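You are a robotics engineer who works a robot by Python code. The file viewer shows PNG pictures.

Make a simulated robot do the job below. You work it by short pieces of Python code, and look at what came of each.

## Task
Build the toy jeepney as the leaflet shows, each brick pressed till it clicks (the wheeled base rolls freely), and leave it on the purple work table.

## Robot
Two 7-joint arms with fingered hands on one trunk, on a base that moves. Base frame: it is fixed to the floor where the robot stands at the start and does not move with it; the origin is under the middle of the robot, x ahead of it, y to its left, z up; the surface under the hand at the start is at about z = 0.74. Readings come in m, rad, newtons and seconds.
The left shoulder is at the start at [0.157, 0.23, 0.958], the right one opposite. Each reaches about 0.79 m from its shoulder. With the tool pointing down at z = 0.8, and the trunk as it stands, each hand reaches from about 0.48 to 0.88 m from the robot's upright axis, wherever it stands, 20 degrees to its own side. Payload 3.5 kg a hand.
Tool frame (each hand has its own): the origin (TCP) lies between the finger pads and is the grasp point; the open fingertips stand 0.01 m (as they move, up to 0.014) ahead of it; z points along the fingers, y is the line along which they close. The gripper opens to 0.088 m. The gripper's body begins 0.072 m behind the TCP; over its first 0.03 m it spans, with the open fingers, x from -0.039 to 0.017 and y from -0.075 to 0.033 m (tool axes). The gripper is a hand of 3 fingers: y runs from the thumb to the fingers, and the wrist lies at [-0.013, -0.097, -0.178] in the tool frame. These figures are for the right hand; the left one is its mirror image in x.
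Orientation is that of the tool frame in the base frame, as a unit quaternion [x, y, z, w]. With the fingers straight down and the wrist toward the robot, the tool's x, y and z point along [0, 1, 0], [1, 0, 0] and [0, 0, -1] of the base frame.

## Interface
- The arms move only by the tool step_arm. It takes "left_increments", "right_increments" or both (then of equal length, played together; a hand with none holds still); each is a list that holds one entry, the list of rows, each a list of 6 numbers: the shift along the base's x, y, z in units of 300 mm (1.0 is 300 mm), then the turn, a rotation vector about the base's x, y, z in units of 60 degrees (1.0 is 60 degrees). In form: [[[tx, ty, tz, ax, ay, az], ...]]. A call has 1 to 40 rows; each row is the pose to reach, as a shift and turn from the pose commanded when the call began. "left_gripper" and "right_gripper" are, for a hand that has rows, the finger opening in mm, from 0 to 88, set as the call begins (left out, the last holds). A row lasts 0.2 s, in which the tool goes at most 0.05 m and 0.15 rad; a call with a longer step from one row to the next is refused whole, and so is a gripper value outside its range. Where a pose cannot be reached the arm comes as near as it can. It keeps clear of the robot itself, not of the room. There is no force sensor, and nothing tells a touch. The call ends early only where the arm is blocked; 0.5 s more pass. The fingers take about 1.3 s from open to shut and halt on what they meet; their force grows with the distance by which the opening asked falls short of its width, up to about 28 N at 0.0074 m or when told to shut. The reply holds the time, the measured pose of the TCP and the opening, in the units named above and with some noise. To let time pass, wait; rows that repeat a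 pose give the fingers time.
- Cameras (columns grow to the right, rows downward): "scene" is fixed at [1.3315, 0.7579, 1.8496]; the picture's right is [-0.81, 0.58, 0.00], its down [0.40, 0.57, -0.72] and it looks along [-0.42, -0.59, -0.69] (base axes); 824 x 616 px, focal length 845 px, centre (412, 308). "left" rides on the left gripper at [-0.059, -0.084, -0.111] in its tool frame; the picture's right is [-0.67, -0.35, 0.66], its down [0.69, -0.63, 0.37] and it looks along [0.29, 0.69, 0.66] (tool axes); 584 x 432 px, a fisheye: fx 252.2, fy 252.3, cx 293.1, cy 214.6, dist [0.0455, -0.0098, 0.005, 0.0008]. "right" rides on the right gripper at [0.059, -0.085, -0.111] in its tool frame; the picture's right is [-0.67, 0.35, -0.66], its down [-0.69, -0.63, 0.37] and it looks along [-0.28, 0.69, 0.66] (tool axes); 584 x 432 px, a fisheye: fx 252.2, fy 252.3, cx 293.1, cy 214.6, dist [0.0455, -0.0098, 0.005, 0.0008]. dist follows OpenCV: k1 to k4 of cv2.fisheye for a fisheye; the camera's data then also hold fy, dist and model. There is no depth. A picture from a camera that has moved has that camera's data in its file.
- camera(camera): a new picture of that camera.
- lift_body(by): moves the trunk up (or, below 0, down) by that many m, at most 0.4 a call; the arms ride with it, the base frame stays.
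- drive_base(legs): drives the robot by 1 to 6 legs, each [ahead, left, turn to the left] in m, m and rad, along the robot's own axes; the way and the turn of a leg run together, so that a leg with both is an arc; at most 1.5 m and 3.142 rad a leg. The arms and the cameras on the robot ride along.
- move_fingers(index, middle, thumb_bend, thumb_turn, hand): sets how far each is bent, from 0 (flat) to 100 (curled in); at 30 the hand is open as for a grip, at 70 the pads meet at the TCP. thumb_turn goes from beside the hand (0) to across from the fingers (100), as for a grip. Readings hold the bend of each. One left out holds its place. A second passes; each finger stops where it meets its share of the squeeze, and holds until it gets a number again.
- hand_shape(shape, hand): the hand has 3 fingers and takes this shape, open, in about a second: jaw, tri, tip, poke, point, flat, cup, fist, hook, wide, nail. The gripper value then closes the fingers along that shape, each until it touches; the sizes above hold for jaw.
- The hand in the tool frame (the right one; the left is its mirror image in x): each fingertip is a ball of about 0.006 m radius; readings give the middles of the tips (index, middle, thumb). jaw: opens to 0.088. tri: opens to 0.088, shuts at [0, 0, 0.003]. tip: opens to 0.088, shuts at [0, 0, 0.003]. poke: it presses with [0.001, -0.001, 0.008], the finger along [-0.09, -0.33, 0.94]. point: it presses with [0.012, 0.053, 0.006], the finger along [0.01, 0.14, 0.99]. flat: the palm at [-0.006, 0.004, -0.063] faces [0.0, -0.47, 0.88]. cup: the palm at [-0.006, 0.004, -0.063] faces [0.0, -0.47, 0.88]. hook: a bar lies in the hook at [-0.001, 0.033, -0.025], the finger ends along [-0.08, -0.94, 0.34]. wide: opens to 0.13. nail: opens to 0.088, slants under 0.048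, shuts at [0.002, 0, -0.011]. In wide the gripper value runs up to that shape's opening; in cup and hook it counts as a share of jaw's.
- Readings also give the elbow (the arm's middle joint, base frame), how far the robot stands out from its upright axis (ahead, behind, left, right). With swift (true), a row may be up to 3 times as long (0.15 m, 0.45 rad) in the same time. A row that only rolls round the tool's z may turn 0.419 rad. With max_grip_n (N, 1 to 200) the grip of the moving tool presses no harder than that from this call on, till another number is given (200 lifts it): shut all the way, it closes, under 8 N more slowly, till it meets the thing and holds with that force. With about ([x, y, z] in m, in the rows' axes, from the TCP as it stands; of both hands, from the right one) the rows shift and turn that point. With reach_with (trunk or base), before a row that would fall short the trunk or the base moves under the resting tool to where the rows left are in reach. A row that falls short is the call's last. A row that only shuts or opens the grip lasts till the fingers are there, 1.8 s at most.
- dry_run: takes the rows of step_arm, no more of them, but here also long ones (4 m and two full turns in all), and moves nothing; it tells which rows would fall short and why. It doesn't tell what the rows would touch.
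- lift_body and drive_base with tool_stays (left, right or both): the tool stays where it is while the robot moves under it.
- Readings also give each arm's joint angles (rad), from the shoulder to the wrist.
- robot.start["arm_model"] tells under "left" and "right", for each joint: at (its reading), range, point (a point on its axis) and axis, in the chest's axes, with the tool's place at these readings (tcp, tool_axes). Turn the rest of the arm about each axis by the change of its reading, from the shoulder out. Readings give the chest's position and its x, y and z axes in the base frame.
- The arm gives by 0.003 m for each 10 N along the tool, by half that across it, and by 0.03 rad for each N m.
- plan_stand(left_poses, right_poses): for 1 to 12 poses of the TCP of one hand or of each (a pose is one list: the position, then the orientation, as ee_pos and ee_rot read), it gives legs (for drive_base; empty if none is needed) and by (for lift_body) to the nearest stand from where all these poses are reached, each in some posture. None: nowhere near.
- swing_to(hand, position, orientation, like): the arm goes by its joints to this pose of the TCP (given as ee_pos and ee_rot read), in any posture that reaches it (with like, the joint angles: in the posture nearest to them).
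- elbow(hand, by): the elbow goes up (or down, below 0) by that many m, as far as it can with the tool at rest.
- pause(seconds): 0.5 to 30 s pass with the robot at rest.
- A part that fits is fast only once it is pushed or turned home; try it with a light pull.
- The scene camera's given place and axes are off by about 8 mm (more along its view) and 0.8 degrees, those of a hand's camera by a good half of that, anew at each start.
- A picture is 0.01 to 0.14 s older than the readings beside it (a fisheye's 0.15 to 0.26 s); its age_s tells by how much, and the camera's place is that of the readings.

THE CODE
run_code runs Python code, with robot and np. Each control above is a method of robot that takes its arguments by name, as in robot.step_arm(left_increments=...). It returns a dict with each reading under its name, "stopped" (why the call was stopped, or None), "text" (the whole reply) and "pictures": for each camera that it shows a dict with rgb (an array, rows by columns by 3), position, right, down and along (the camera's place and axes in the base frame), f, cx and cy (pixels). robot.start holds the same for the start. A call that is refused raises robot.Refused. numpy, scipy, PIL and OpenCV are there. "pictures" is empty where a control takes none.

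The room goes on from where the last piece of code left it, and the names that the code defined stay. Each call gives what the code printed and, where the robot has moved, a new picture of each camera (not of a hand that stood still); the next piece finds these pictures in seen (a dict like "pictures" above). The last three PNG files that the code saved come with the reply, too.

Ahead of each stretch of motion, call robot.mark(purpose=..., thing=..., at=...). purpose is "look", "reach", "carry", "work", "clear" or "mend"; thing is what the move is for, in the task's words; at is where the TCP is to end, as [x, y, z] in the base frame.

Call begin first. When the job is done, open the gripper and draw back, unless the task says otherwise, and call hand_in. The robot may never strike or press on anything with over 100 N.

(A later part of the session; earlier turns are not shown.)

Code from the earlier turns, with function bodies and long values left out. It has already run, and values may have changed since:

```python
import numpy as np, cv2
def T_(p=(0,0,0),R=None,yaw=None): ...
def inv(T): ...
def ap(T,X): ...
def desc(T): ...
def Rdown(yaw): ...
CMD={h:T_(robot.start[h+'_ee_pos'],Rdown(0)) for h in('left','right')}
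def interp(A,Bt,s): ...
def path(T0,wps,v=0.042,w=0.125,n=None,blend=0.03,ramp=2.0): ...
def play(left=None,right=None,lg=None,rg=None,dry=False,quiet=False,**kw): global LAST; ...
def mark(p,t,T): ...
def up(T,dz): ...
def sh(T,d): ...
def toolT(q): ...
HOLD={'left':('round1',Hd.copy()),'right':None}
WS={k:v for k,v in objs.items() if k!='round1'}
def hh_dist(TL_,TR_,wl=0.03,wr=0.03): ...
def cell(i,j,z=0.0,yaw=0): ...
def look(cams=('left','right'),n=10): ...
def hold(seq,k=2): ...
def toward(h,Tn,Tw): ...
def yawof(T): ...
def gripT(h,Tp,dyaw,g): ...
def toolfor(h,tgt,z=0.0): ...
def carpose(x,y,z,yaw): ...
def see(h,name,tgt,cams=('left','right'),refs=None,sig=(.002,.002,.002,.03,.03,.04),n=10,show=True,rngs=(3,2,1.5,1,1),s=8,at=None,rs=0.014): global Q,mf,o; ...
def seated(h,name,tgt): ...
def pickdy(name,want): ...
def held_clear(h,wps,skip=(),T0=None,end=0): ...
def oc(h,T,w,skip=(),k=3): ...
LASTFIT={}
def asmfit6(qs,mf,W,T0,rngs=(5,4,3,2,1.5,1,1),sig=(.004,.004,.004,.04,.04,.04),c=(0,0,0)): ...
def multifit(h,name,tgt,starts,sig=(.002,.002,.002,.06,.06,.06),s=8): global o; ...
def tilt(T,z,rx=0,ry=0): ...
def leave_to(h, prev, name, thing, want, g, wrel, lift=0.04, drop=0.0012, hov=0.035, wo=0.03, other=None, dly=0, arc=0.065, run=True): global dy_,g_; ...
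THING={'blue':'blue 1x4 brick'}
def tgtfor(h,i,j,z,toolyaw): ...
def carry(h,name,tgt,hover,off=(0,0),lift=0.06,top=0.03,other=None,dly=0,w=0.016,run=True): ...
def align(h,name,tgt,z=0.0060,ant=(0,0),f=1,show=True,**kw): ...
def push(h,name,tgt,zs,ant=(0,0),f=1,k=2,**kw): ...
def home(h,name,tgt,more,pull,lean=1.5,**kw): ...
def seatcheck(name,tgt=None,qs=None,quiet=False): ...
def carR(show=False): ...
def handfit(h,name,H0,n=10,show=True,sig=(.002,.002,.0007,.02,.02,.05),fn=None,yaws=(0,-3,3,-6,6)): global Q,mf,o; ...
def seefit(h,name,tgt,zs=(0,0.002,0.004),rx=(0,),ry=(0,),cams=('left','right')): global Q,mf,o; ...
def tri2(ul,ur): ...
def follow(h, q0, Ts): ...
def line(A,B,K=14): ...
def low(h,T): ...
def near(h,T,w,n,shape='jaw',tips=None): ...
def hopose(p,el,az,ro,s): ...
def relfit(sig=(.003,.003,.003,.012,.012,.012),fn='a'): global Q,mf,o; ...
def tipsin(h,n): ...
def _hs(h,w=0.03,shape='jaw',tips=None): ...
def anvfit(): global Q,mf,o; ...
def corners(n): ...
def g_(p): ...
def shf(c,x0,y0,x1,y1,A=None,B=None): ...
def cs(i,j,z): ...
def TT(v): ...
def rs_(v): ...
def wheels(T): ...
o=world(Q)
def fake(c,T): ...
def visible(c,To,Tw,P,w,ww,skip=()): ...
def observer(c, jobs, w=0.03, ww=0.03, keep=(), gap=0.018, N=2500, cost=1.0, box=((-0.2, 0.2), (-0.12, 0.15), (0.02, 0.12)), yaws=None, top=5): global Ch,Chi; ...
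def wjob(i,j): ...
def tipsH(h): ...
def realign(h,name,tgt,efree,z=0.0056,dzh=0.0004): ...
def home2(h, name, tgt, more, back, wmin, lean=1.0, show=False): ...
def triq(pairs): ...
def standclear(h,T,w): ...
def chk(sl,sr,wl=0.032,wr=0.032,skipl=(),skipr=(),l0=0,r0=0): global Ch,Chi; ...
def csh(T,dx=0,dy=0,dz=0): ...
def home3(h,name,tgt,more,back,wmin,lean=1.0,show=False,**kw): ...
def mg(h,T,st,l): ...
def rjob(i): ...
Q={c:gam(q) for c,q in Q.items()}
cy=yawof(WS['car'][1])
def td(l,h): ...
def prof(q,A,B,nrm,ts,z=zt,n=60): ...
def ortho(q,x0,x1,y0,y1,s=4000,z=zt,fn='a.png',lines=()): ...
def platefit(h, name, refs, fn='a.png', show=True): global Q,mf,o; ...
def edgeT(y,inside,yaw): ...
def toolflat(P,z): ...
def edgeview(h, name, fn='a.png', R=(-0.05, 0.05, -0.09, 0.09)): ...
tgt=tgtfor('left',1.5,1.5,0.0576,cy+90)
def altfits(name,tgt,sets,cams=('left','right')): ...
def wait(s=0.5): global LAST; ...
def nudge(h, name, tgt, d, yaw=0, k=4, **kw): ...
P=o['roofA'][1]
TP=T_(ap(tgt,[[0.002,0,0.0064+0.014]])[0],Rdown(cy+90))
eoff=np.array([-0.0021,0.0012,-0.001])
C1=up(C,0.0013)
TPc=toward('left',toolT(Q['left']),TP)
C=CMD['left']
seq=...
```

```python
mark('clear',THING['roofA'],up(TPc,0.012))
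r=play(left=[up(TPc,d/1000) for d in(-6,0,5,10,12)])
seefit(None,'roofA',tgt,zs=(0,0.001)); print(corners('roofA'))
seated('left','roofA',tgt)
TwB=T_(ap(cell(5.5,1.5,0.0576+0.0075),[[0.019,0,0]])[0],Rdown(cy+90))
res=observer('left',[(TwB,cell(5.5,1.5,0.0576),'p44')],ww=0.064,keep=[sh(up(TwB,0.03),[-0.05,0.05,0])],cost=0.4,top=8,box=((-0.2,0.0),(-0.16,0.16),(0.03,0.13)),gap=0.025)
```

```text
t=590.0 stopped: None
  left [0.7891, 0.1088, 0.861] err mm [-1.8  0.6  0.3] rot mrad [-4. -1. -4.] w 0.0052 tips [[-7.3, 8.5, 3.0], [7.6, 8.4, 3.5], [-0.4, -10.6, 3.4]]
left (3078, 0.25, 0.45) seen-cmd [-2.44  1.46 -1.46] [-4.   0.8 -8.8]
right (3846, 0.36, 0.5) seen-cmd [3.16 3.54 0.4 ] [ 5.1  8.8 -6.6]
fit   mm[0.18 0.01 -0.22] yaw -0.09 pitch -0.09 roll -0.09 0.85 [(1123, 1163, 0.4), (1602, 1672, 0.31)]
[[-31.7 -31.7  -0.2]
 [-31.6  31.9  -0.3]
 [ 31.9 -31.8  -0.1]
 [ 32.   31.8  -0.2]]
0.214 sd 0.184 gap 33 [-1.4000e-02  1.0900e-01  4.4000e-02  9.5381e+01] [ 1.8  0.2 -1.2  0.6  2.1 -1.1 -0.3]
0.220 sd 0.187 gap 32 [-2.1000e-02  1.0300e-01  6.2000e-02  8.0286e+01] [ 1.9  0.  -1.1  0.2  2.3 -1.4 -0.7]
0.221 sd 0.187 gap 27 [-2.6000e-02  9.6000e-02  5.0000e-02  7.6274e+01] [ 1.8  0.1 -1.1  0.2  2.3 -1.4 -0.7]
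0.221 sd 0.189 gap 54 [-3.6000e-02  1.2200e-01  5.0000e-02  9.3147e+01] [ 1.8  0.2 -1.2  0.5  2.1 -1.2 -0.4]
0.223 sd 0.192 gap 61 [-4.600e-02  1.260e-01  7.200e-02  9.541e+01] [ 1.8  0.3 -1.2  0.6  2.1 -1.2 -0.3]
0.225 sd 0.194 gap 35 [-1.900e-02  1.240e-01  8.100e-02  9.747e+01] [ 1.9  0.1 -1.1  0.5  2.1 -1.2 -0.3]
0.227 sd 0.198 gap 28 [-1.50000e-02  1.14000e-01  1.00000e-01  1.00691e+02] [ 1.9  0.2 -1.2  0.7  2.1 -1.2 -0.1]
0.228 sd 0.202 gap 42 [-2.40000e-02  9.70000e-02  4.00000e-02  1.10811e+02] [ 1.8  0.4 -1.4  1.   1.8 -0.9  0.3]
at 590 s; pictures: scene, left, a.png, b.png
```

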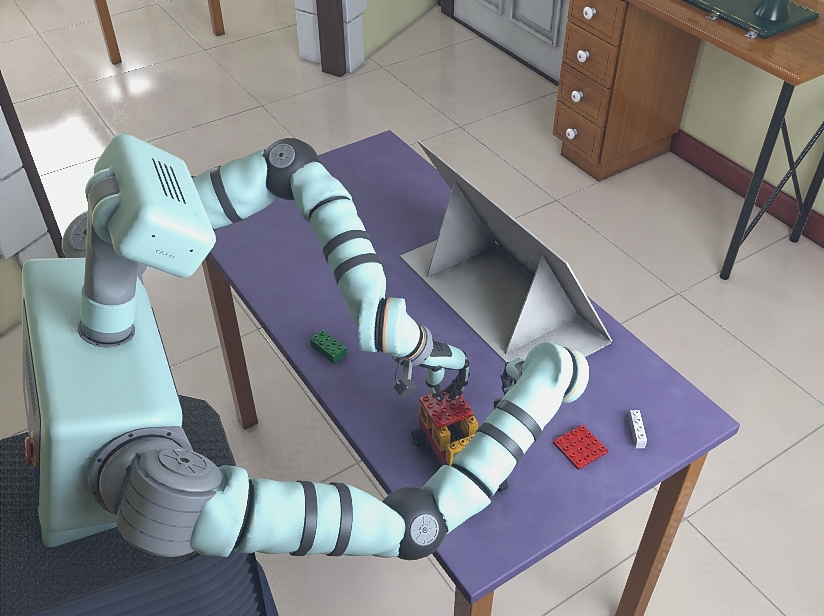

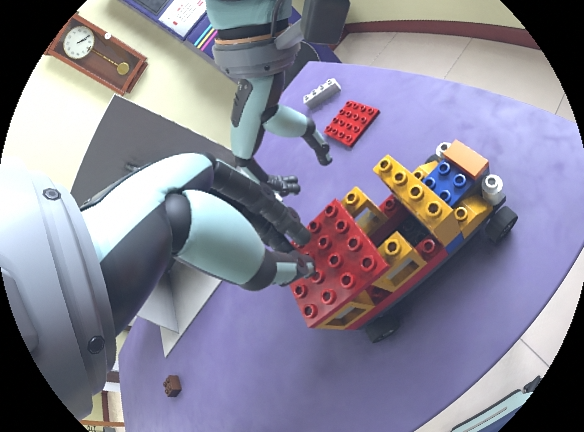

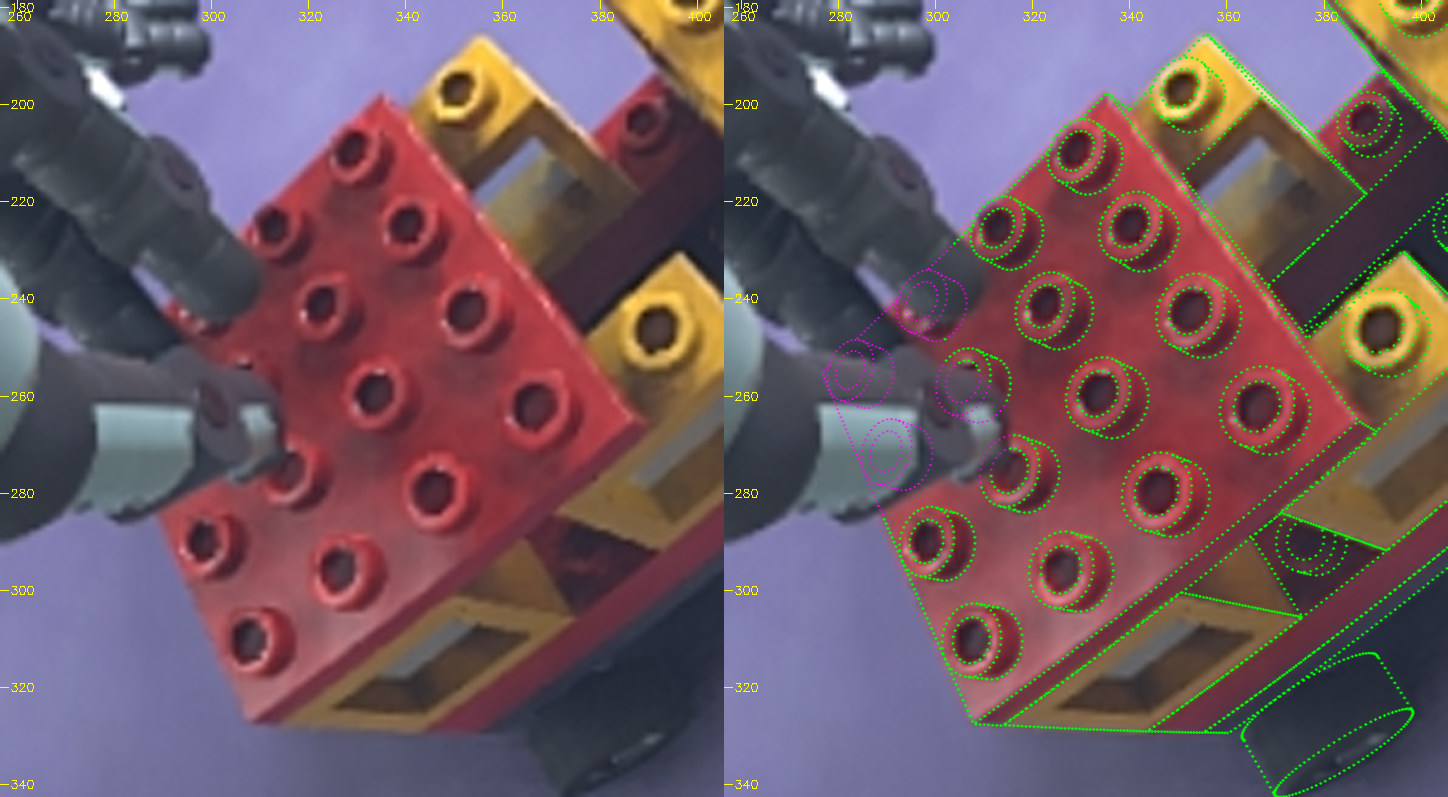

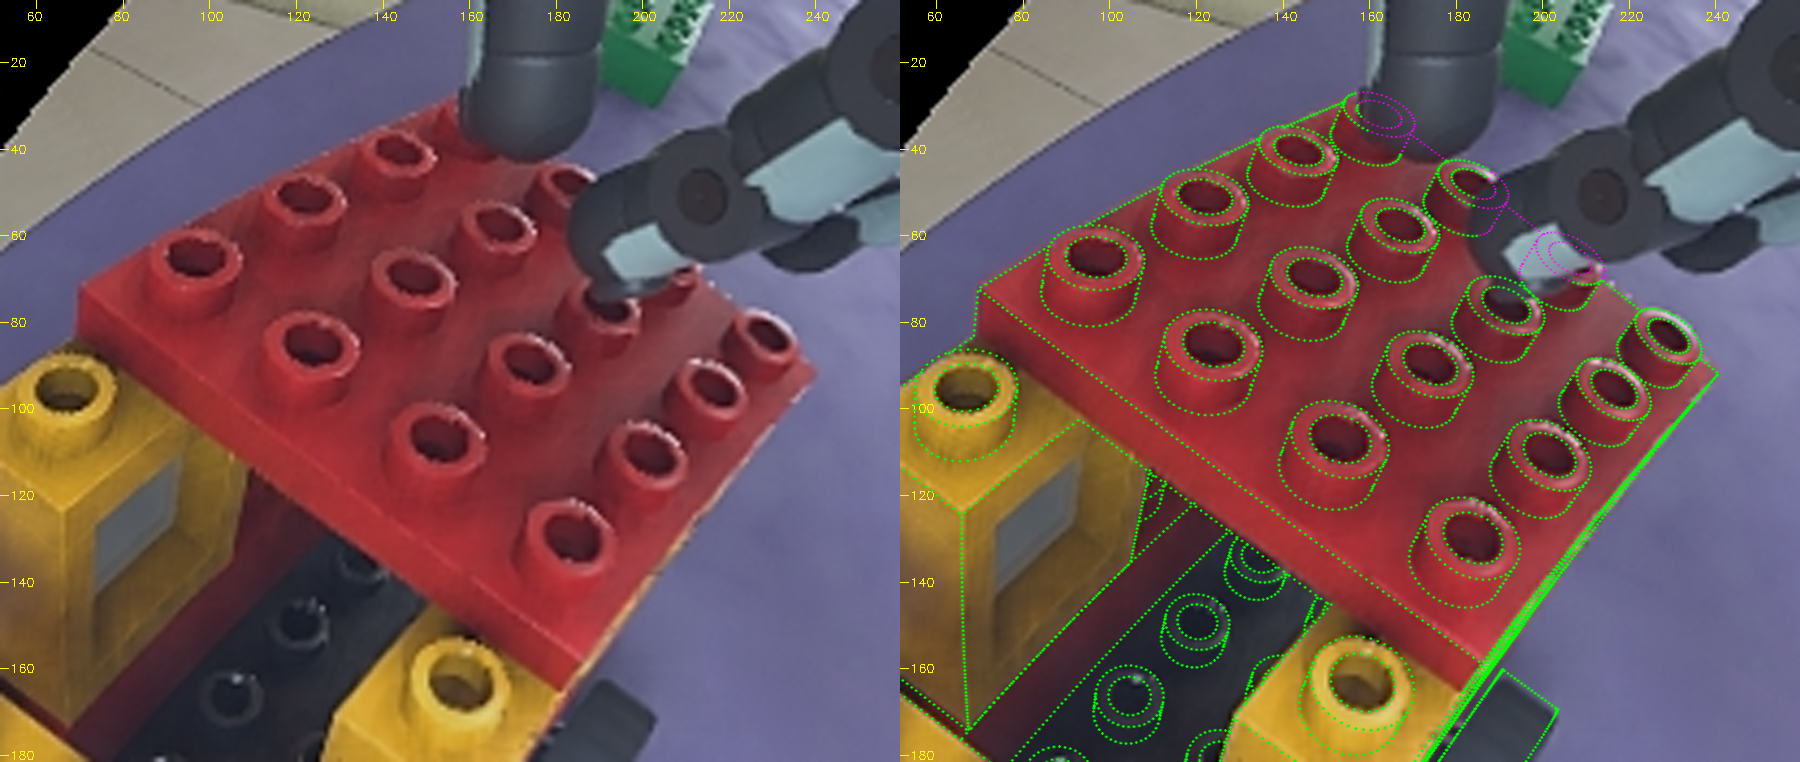

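```python
dyB=pickdy('roofB',176); PB0=WS['roofB'][1]
Fl=np.diag([1.,-1,-1]); TgB=gripT('right',PB0,dyB,(0,0,0.0107))@T_([0.010,0,0]); HsB=inv(TgB)@PB0; print(desc(HsB))
HB=up(TgB,0.028); sr=path(CMD['right'],[up(interp(CMD['right'],HB,0.5),0.012),HB],0.04,0.125,None,0.03,2)
chk([CMD['left']],sr,wl=0.005,wr=0.076); print(oc('right',TgB,0.076,('roofB',)),oc('right',sh(TgB,[0,0.05,0]),0.062,('roofB',)),oc('right',sh(TgB,[0,0.135,0]),0.076,('roofB',)))
print(mg('right',sh(TgB,[0,0.135,-0.003]),(1.299,-0.097,167),0.07))
r=play(right=sr+[TgB,sh(TgB,[0,0.045,0]),sh(TgB,[0,0.09,0]),sh(TgB,[0,0.135,-0.003])],dry=True)
```

```text
mm[-10.00 2.20 10.70] yaw 0.00 pitch 0.00 roll 180.00
rows 12 hand gap 30 at 8
left obj ((14, 'roofA'), 0) stand 214 ik err [0.] margin 0.77 [ 2.2  0.4 -1.7  1.6  1.7 -1.5  2.2] elbow z 1.14
right obj ((22, 'roofB'), 10) stand 119 ik err [0.] margin 0.92 [ 1.3  0.5 -0.5  1.1  1.1 -1.4  0.7] elbow z 0.91
[(43, 'white'), (45, 'roofA'), (48, 'winC')] [(24, 'white'), (57, 'scr'), (67, 'winC')] [(62, 'white'), (101, 'round2'), (108, 'slope1')]
-  0.61 [ 1.6  0.8 -1.7  0.6  2.1 -0.7  0.1] z1.01
every row is in reach
at 590 s; pictures: scene
```

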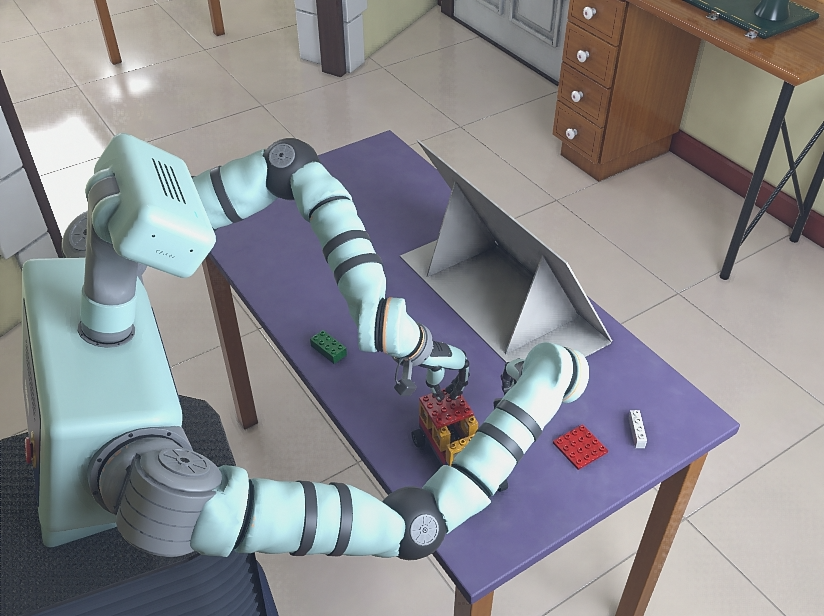

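```python
mark('reach',THING['roofB'],TgB)
r=play(right=hold(sr,1),rg=76,max_grip_n=200)
platefit('right','roofB',['white','roofB'])
```

```text
t=593.3 stopped: None
  right [0.619, 0.2421, 0.7782] err mm [-0.5  1.3  1. ] rot mrad [-1. -1.  5.] w 0.0782 tips [[6.7, 44.2, 4.6], [-7.1, 44.2, 3.6], [-0.1, -44.9, 2.8]]
right (891, 0.25, 0.45) seen-cmd [ 1.73 -1.1   1.22] [-2.9 -5.5  3.8]
roofB moved mm[-0.11 -0.14 -0.16] yaw -0.06 pitch 0.21 roll -0.17 0.47 [(883, 932, 0.23)]
  in tool mm[-11.22 4.32 40.03] yaw 0.28 pitch -0.36 roll 179.50
at 593 s; pictures: scene, right, a.png
```

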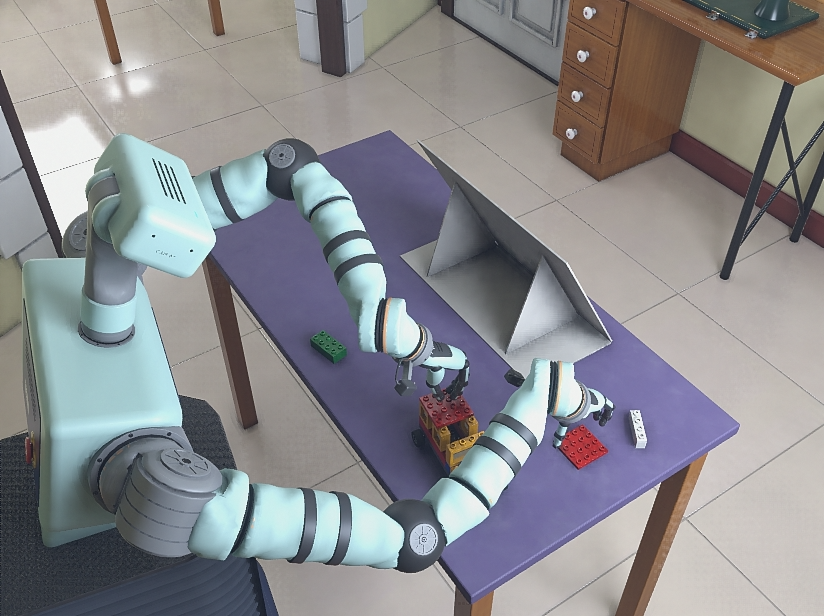

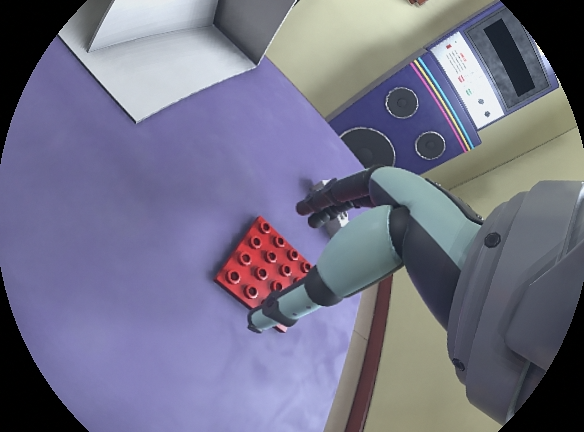

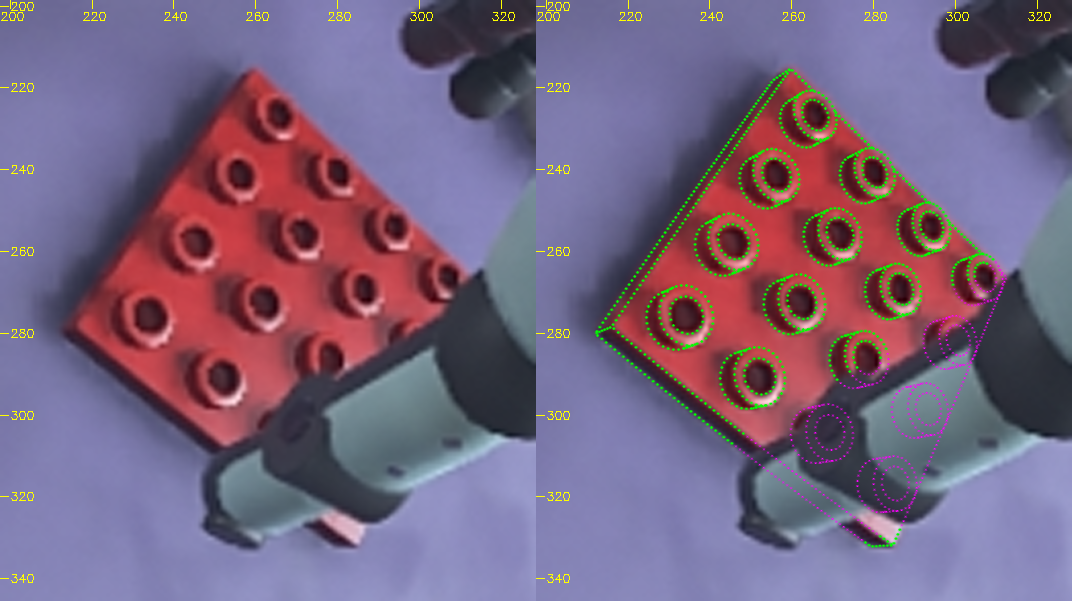

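```python
P=o['roofB'][1]; Pf=T_(P[:3,3],yaw=yawof(P)); HsB=T_([-0.010,0.0024,0.0109],Fl)
Tc=toward('right',toolT(Q['right']),Pf@inv(HsB)); Tc=T_([Tc[0,3],Tc[1,3],0.7485],Rdown(yawof(Tc)-90)); print(desc(inv(CMD['right'])@Tc))
r=play(right=[up(Tc,d/1000) for d in(22,13,6,2,0)])
r=play(right=[Tc]*3,rg=59.5,max_grip_n=4)
handfit('right','roofB',HsB,sig=(.002,.002,.001,.02,.02,.03),yaws=(0,-2,2)); print(tipsH('right'))
```

```text
mm[-1.10 1.75 28.72] yaw 0.28 pitch 0.00 roll -0.00
t=594.6 stopped: None
  right [0.6174, 0.2421, 0.7504] err mm [-0.4  0.1  1.9] rot mrad [0. 0. 1.] w 0.0779 tips [[6.7, 44.2, 4.6], [-7.1, 44.2, 3.6], [-0.1, -44.9, 2.8]]
t=596.4 stopped: None
  right [0.6185, 0.2417, 0.7498] err mm [ 0.7 -0.3  1.3] rot mrad [-0. -3.  1.] w 0.059 tips [[6.8, 35.2, 3.2], [-6.8, 36.3, 2.8], [0.2, -36.7, 2.1]]
right roofB in hand mm[-11.75 2.49 11.60] yaw -0.48 pitch -0.23 roll 179.77 0.48 [(839, 866, 0.25)] [0.15 0.22 0.26 4.19 4.76 2.56]
[[ 18.2 -32.9   8.3]
 [  4.6 -33.9   8.7]
 [ 12.2  39.1   9.7]]
at 596 s; pictures: scene, right, c.png
```

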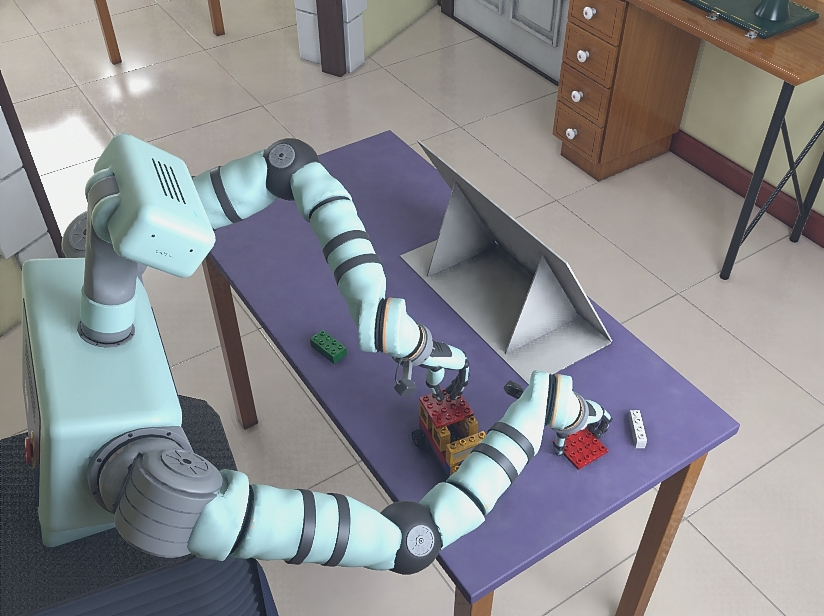

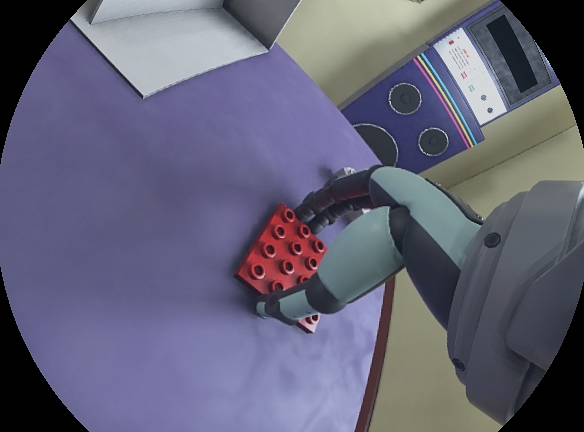

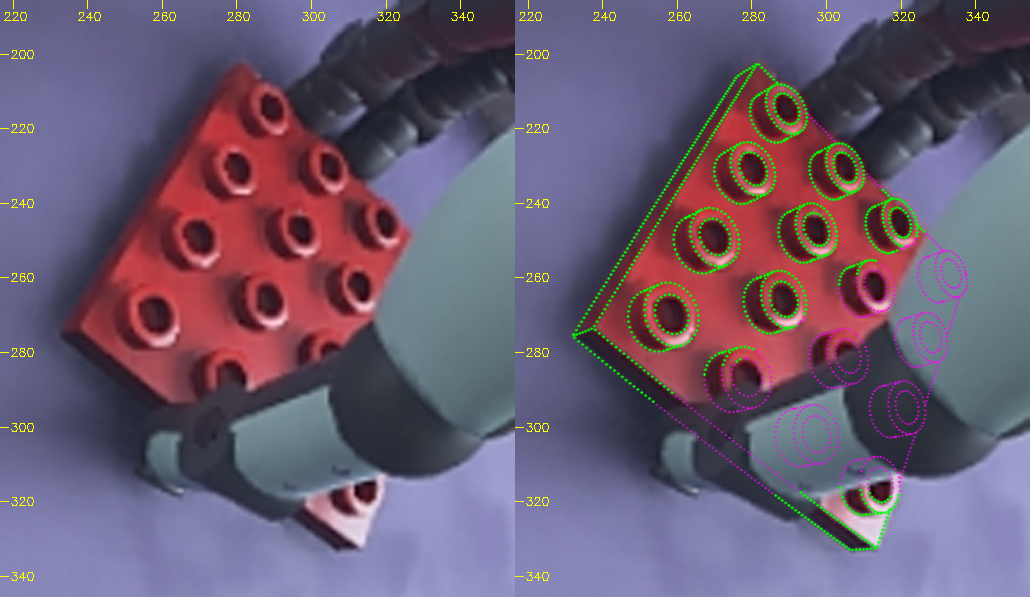

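```python
C=CMD['right']; P=WS['roofB'][1]; H=HOLD['right'][1]
yawP=yawof(C@H); print(yawP,desc(C@H))
T2=T_(C[:3,3]+[0.003,0.091,0.0002],Rdown(yawof(C)-90+(-92.75-yawP)))
mark('carry',THING['roofB'],T2)
r=play(right=[C]+hold(path(C,[T2],0.018,0.1,None,0.05,2),1),rg=56.4,max_grip_n=4)
handfit('right','roofB',H,sig=(.004,.002,.001,.02,.02,.04),yaws=(0,-2,2)); print(tipsH('right')); print(desc(o['roofB'][1]))
q=edgeview('right','roofB')
Qs,mfs=look(('scene',),5); ortho(Qs['scene'],0.55,0.69,0.29,0.40,s=6000,fn='b.png')
```

```text
-93.4000746483275 mm[616.08 253.93 736.90] yaw -93.40 pitch 0.23 roll -0.23
t=598.7 stopped: None
  right [0.6208, 0.3333, 0.7493] err mm [0.  0.3 0.6] rot mrad [-4. -1.  3.] w 0.0594 tips [[6.8, 36.2, 3.9], [-6.7, 35.0, 3.1], [0.2, -36.7, 2.1]]
right roofB in hand mm[-10.97 2.26 11.82] yaw 0.07 pitch -0.38 roll 179.64 0.48 [(855, 877, 0.25)] [0.15 0.22 0.26 4.2  4.75 2.52]
[[ 17.8 -34.    7.8]
 [  4.3 -32.8   8.5]
 [ 11.1  38.9  10. ]]
mm[621.34 340.88 736.20] yaw -93.18 pitch 0.21 roll -0.20
at 599 s; pictures: scene, right, c.png, a.png, b.png
```

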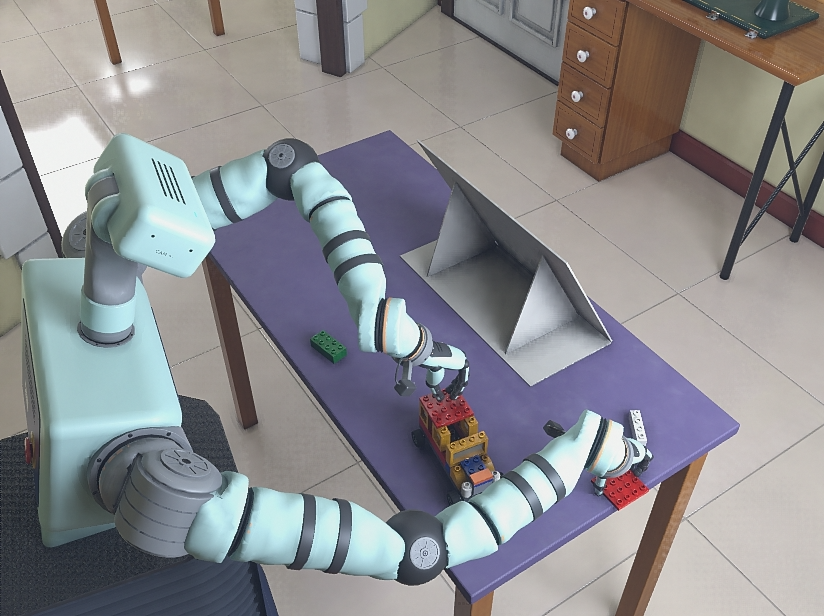

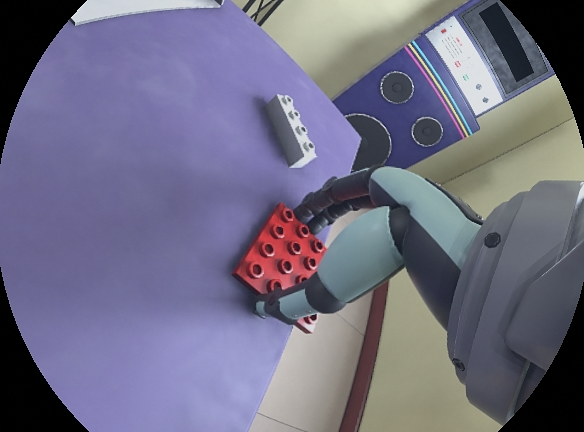

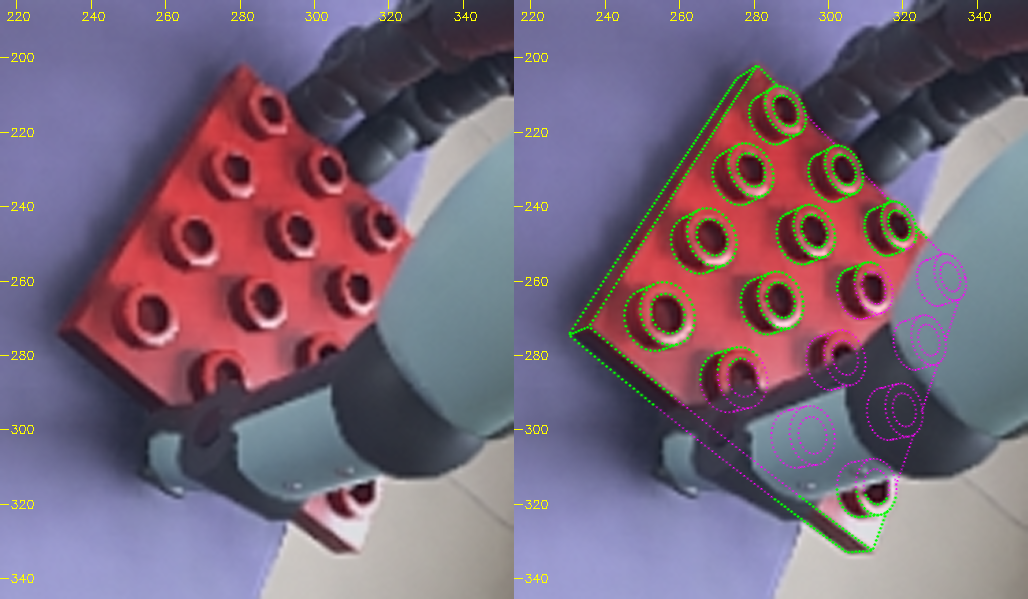

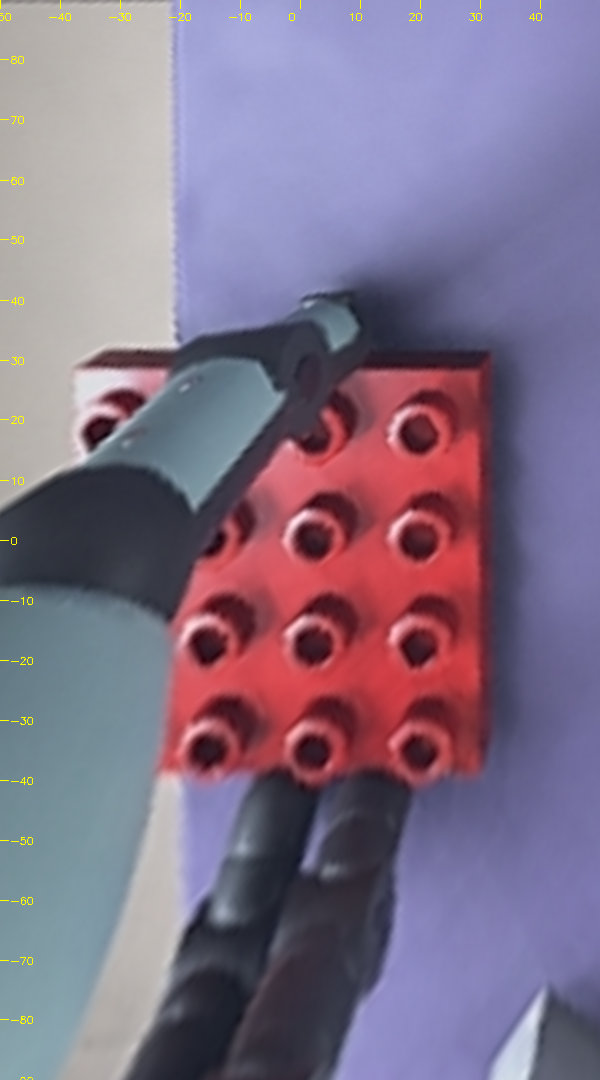

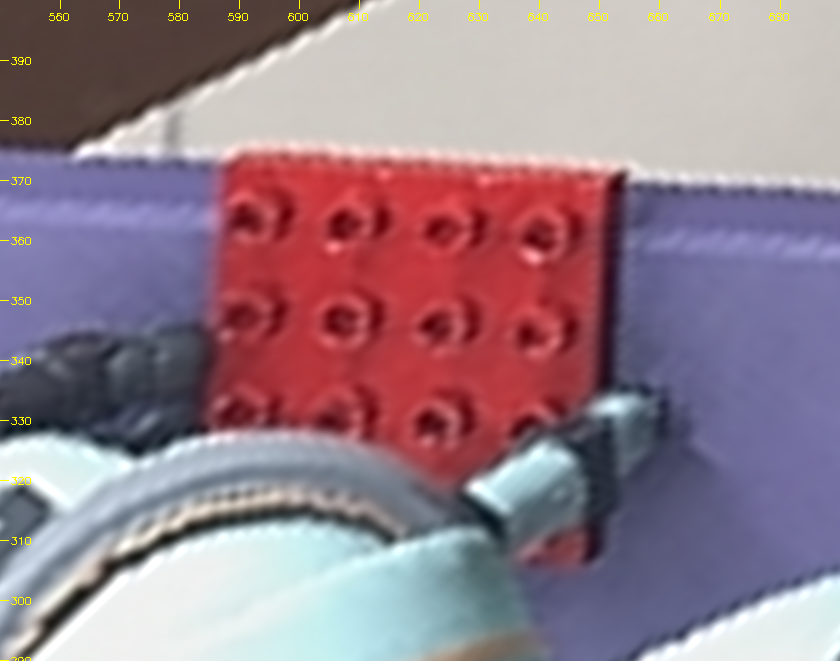

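```python
C=CMD['right']; T2=C@T_([-0.0125,0,0])
r=play(right=hold(path(C,[T2],0.005,0.03,None,0.001,1),1),quiet=True)
handfit('right','roofB',HOLD['right'][1],sig=(.004,.002,.001,.02,.02,.04),yaws=(0,),show=False)
q=edgeview('right','roofB',fn='b.png')
ts=np.arange(-0.016,0.0,0.0005); p=prof(q,[0,0.05],[0,0.07],[1,0],ts); e=p[:,2]-p[:,0]; xs=float(np.interp(0.5,(e-e[0])/(e[-1]-e[0]),ts)); print('silhouette at',round(xs*1000,1))
assert xs<-0.0062
P=o['roofB'][1]; Pf=T_(P[:3,3],yaw=yawof(P)); HE=T_([0.0195,0.0022,0.0125],Fl); C=CMD['right']
T2=toward('right',toolT(Q['right']),Pf@inv(HE)); T2=T_([T2[0,3],T2[1,3],C[2,3]+0.0012],Rdown(yawof(T2)-90)); print(desc(inv(C)@T2)); HOLD['right']=None
mark('reach',THING['roofB'],up(T2,-0.004))
C1=up(C,0.0012); r=play(right=[C,C,C1]+hold(path(C1,[T2],0.011,0.05,None,0.001,1),1),rg=76,max_grip_n=200)
handfit('right','roofB',HE,sig=(.003,.002,.002,.02,.02,.04),yaws=(0,-2,2)); print(tipsH('right')); Hh=HOLD['right'][1]; HOLD['right']=None
q=edgeview('right','roofB')
```

```text
right roofB in hand mm[-10.98 2.28 12.02] yaw 0.08 pitch -0.42 roll 179.53 0.49 [(859, 877, 0.27)] [0.14 0.22 0.26 4.23 4.77 2.53]
silhouette at -10.0
mm[-30.45 0.03 -1.20] yaw 0.08 pitch 0.00 roll 0.00
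t=602.9 stopped: None
  right [0.6224, 0.3763, 0.7503] err mm [-0.8  0.4  0.4] rot mrad [-4. -4.  4.] w 0.0744 tips [[7.5, 43.2, 3.2], [-7.5, 44.0, 3.1], [-0.1, -45.4, 2.2]]
right roofB in hand mm[19.35 1.16 11.75] yaw 0.00 pitch -0.29 roll 179.45 0.49 [(1444, 1492, 0.3)] [0.08 0.17 0.2  3.35 3.35 1.86]
[[-11.9 -42.1   8.1]
 [-26.9 -42.9   8.1]
 [-19.5  46.5   9.9]]
at 603 s; pictures: scene, right, b.png, c.png, a.png
```

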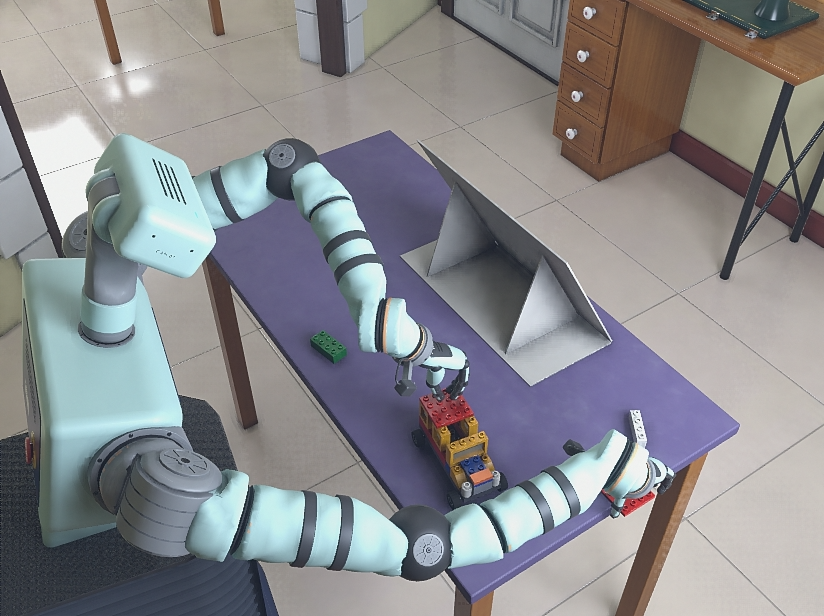

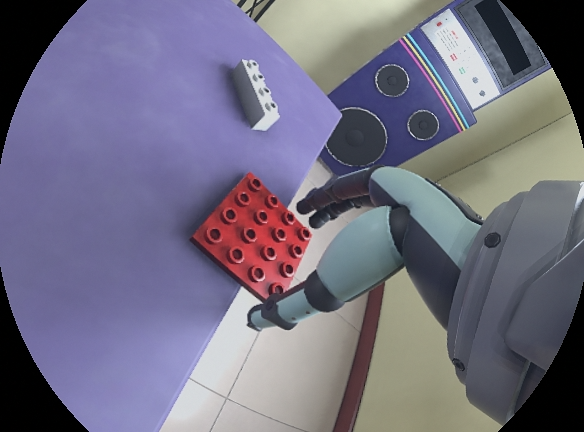

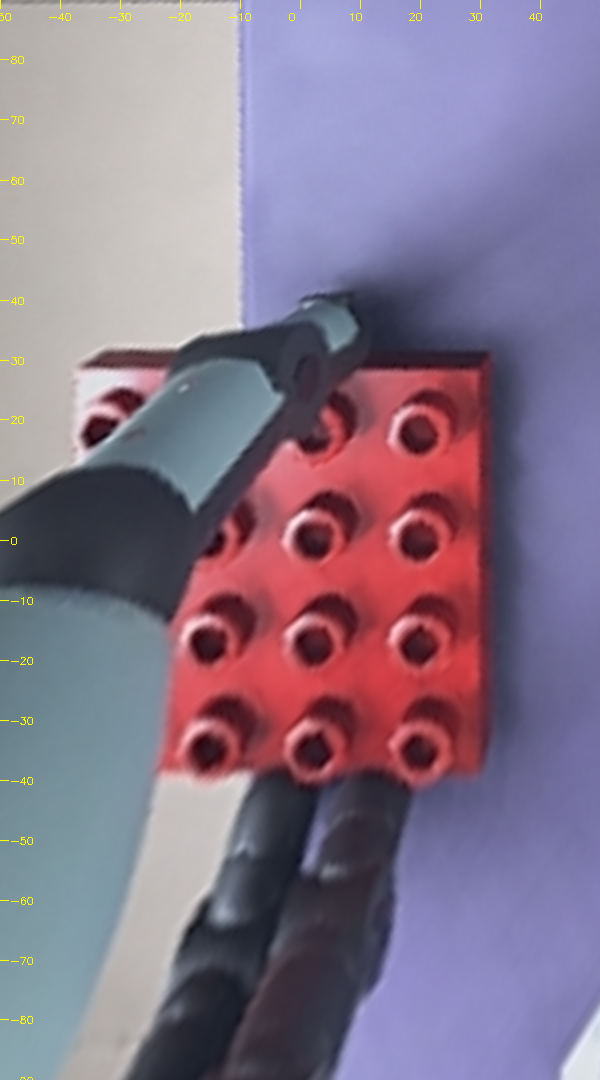

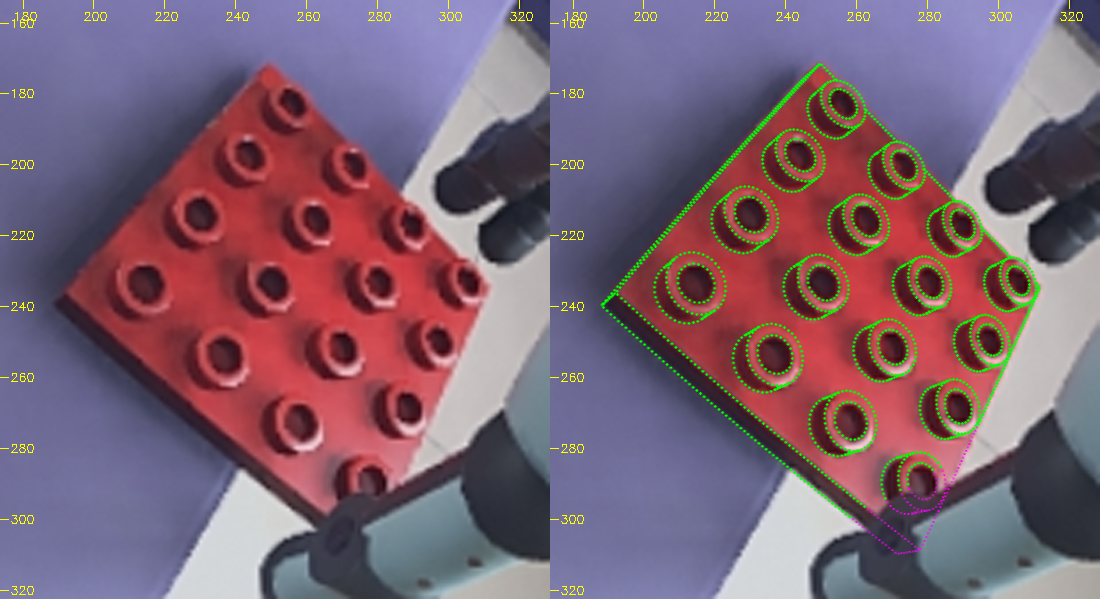

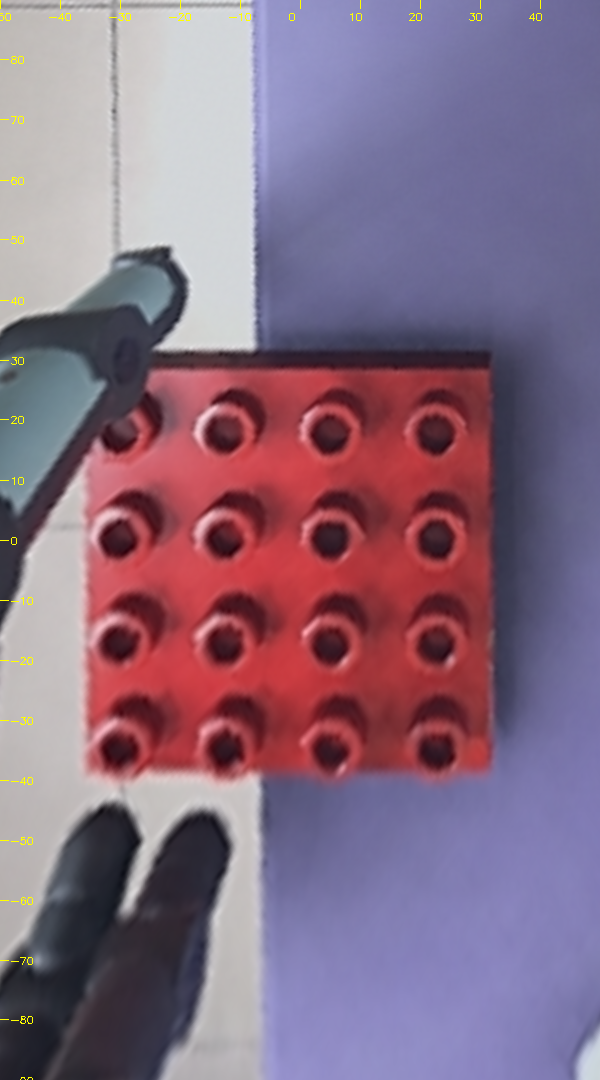

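```python
C=CMD['right']; T2=C@T_([0.001,-0.0008,0.0044])
r=play(right=[interp(C,T2,0.6),T2,T2,T2],quiet=True)
handfit('right','roofB',T_([0.0183,0.002,0.0073],Fl),sig=(.003,.002,.002,.02,.02,.04),yaws=(0,),show=False); t=tipsH('right'); print(t); Hh=HOLD['right'][1]
if t[:,2].max()<5.9 and t[:,2].min()>2.3 and 16<Hh[0,3]*1000<21:
    r=play(right=[T2]*4,rg=55,max_grip_n=25)
    handfit('right','roofB',Hh,sig=(.003,.002,.002,.03,.03,.04),yaws=(0,-2,2)); print(tipsH('right'))
else: HOLD['right']=None; print('not closed')
```

```text
right roofB in hand mm[18.58 2.91 7.67] yaw -0.08 pitch -0.15 roll 179.60 0.5 [(1471, 1518, 0.31)] [0.08 0.18 0.19 3.25 3.2  1.84]
[[-11.2 -40.3   4.2]
 [-26.2 -41.1   4.2]
 [-18.6  48.3   5.8]]
t=605.7 stopped: None
  right [0.6239, 0.3754, 0.7462] err mm [-0.   0.5  0.7] rot mrad [-4. -4.  4.] w 0.0567 tips [[8.1, 34.5, 3.5], [-7.7, 34.8, 2.8], [-0.4, -37.3, 2.0]]
right roofB in hand mm[18.66 2.18 7.69] yaw 0.31 pitch -0.31 roll 179.77 0.49 [(1416, 1451, 0.29)] [0.08 0.19 0.21 3.46 3.36 1.86]
[[-10.4 -32.4   4. ]
 [-26.2 -32.8   4.6]
 [-19.3  39.4   5.7]]
at 606 s; pictures: scene, right, c.png
```

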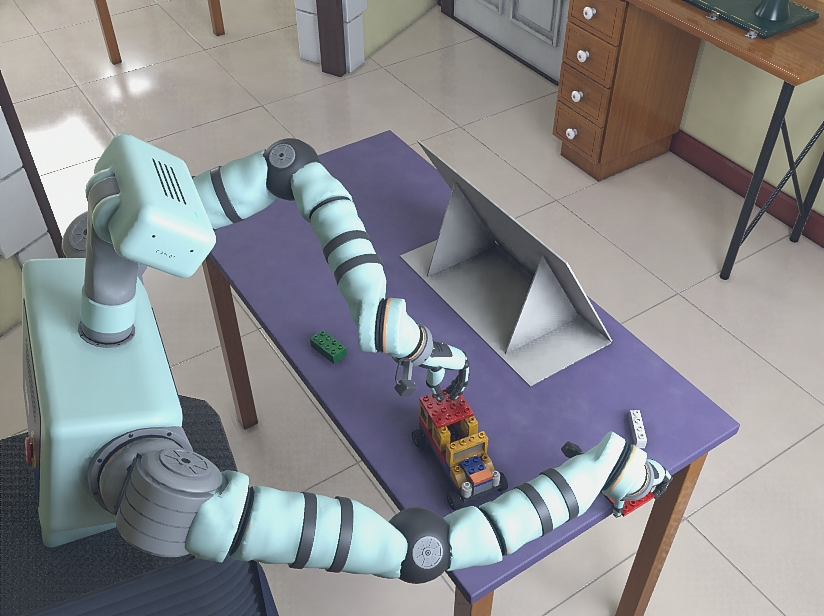

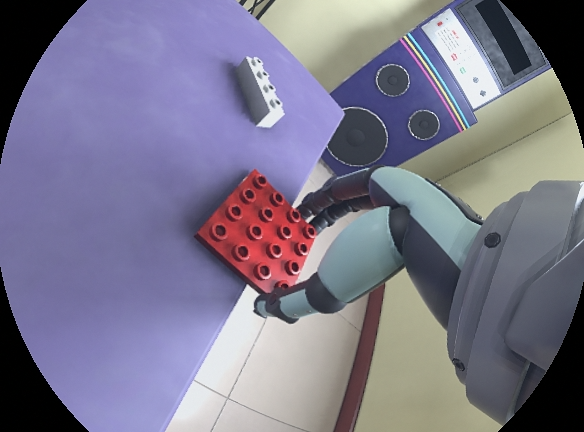

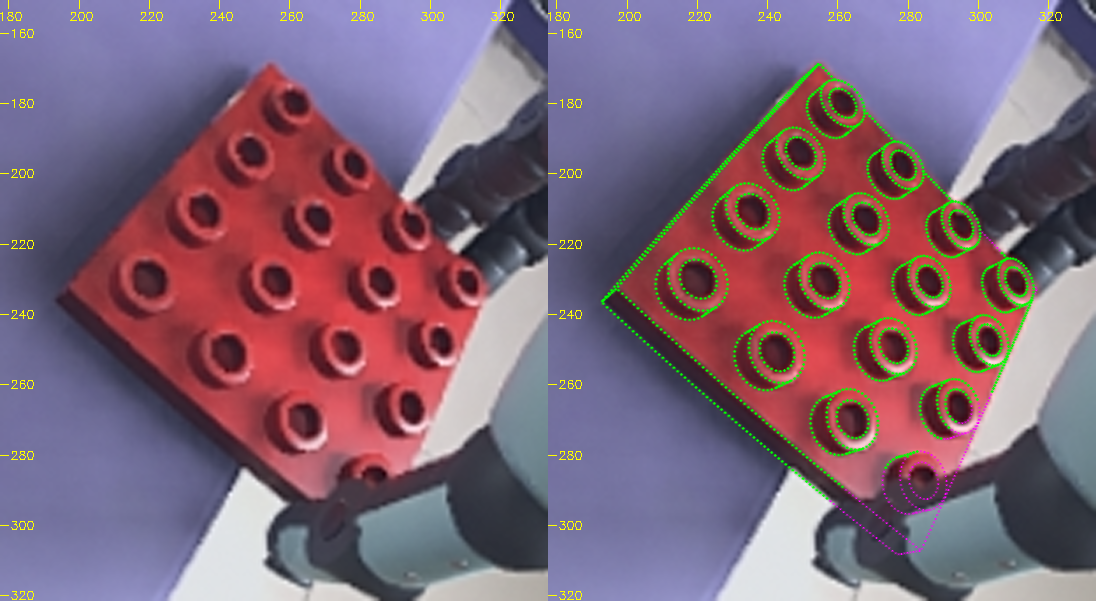

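```python
tgt=tgtfor('right',5.5,1.5,0.0576,cy+90)
TH=sh(csh(toolfor('right',tgt,0.013),0.004,0,0),[-0.002,0.002,0.0007]); C=CMD['right']
W=[up(C,0.007),sh(C,[0.004,-0.035,0.018]),csh(TH,0.05,0.085,0.008),csh(TH,0.008,0.01,0.008),TH]
hc=held_clear('right',W); print(hc); sr=[up(C,0.002)]+path(up(C,0.002),W,0.033,0.125,None,0.012,2)
OL=carpose(-0.048,0.12,0.05,98); L0=CMD['left']
sl=path(L0,[csh(interp(L0,OL,0.6),-0.02,0,0.03),OL],0.03,0.125,None,0.03,2)
sl,sr=chk(sl,sr,wl=0.03,wr=0.062)
print([round(hh_dist(a,b,0.03,0.062)*1000) for a,b in zip(sl,sr)])
print([oc('left',T,0.03,(),1)[0] for T in sl])
```

```text
[('roofA', np.float64(6.5)), ('scr', np.float64(9.1)), ('winC', np.float64(9.1)), ('winD', np.float64(9.1))]
rows 13 hand gap 66 at 10
left obj ((14, 'roofA'), 0) stand 66 ik err [0.] margin 0.7 [ 1.8  0.3 -1.2  0.7  2.1 -1.1 -0.2] elbow z 1.01
right obj ((10, 'scr'), 12) stand 222 ik err [0.] margin 0.4 [ 1.   0.9 -0.5  2.1  1.5 -2.1  1.7] elbow z 0.9
[156, 148, 121, 94, 81, 74, 75, 88, 81, 67, 66, 70, 72]
[(14, 'roofA'), (15, 'roofA'), (16, 'roofA'), (17, 'roofA'), (18, 'roofA'), (19, 'roofA'), (24, 'roofA'), (33, 'roofA'), (44, 'roofA'), (56, 'roofA'), (65, 'roofA'), (67, 'leaflet'), (67, 'leaflet')]
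at 606 s; pictures: none, as the robot has not moved
```

```python
mark('carry',THING['roofB'],toolfor('right',tgt))
r=play(left=hold(sl,3),right=hold(sr,3)); LASTFIT.clear(); see('right','roofB',tgt,s=6); print(corners('roofB'))
```

```text
t=609.9 stopped: None
  left [0.6708, 0.1382, 0.8217] err mm [-1.3  0.9  2. ] rot mrad [-2. -4. -4.] w 0.0052 tips [[-7.3, 8.5, 3.0], [7.6, 8.4, 3.5], [-0.4, -10.6, 3.4]]
  right [0.8086, 0.2002, 0.849] err mm [1.3 0.9 0.4] rot mrad [-1. -1.  5.] w 0.0576 tips [[6.7, 34.2, 2.9], [-6.7, 34.6, 2.9], [-0.4, -37.3, 2.0]]
left (3466, 0.55, 0.38) seen-cmd [-3.43 -0.18  2.06] [24.  14.5  8.8]
right (2968, 0.25, 0.46) seen-cmd [ 1.74 -1.94 -0.54] [-0.5 -4.   0.4]
prior mm[-4.01 -0.23 13.15] yaw 0.02 pitch 0.02 roll 0.23
fit   mm[-3.99 0.66 13.62] yaw 0.59 pitch 1.22 roll 0.88 [(1298, 1374, 0.51), (1412, 1449, 0.31)] [0.04 0.04 0.04 1.79 1.8  1.46]
in hand mm[18.69 1.28 7.22] yaw -0.25 pitch -1.51 roll -179.58
[[-35.5 -31.5  13.8]
 [-36.1  32.1  14.8]
 [ 28.1 -30.8  12.5]
 [ 27.5  32.8  13.4]]
at 610 s; pictures: scene, right, left, a.png, b.png
```

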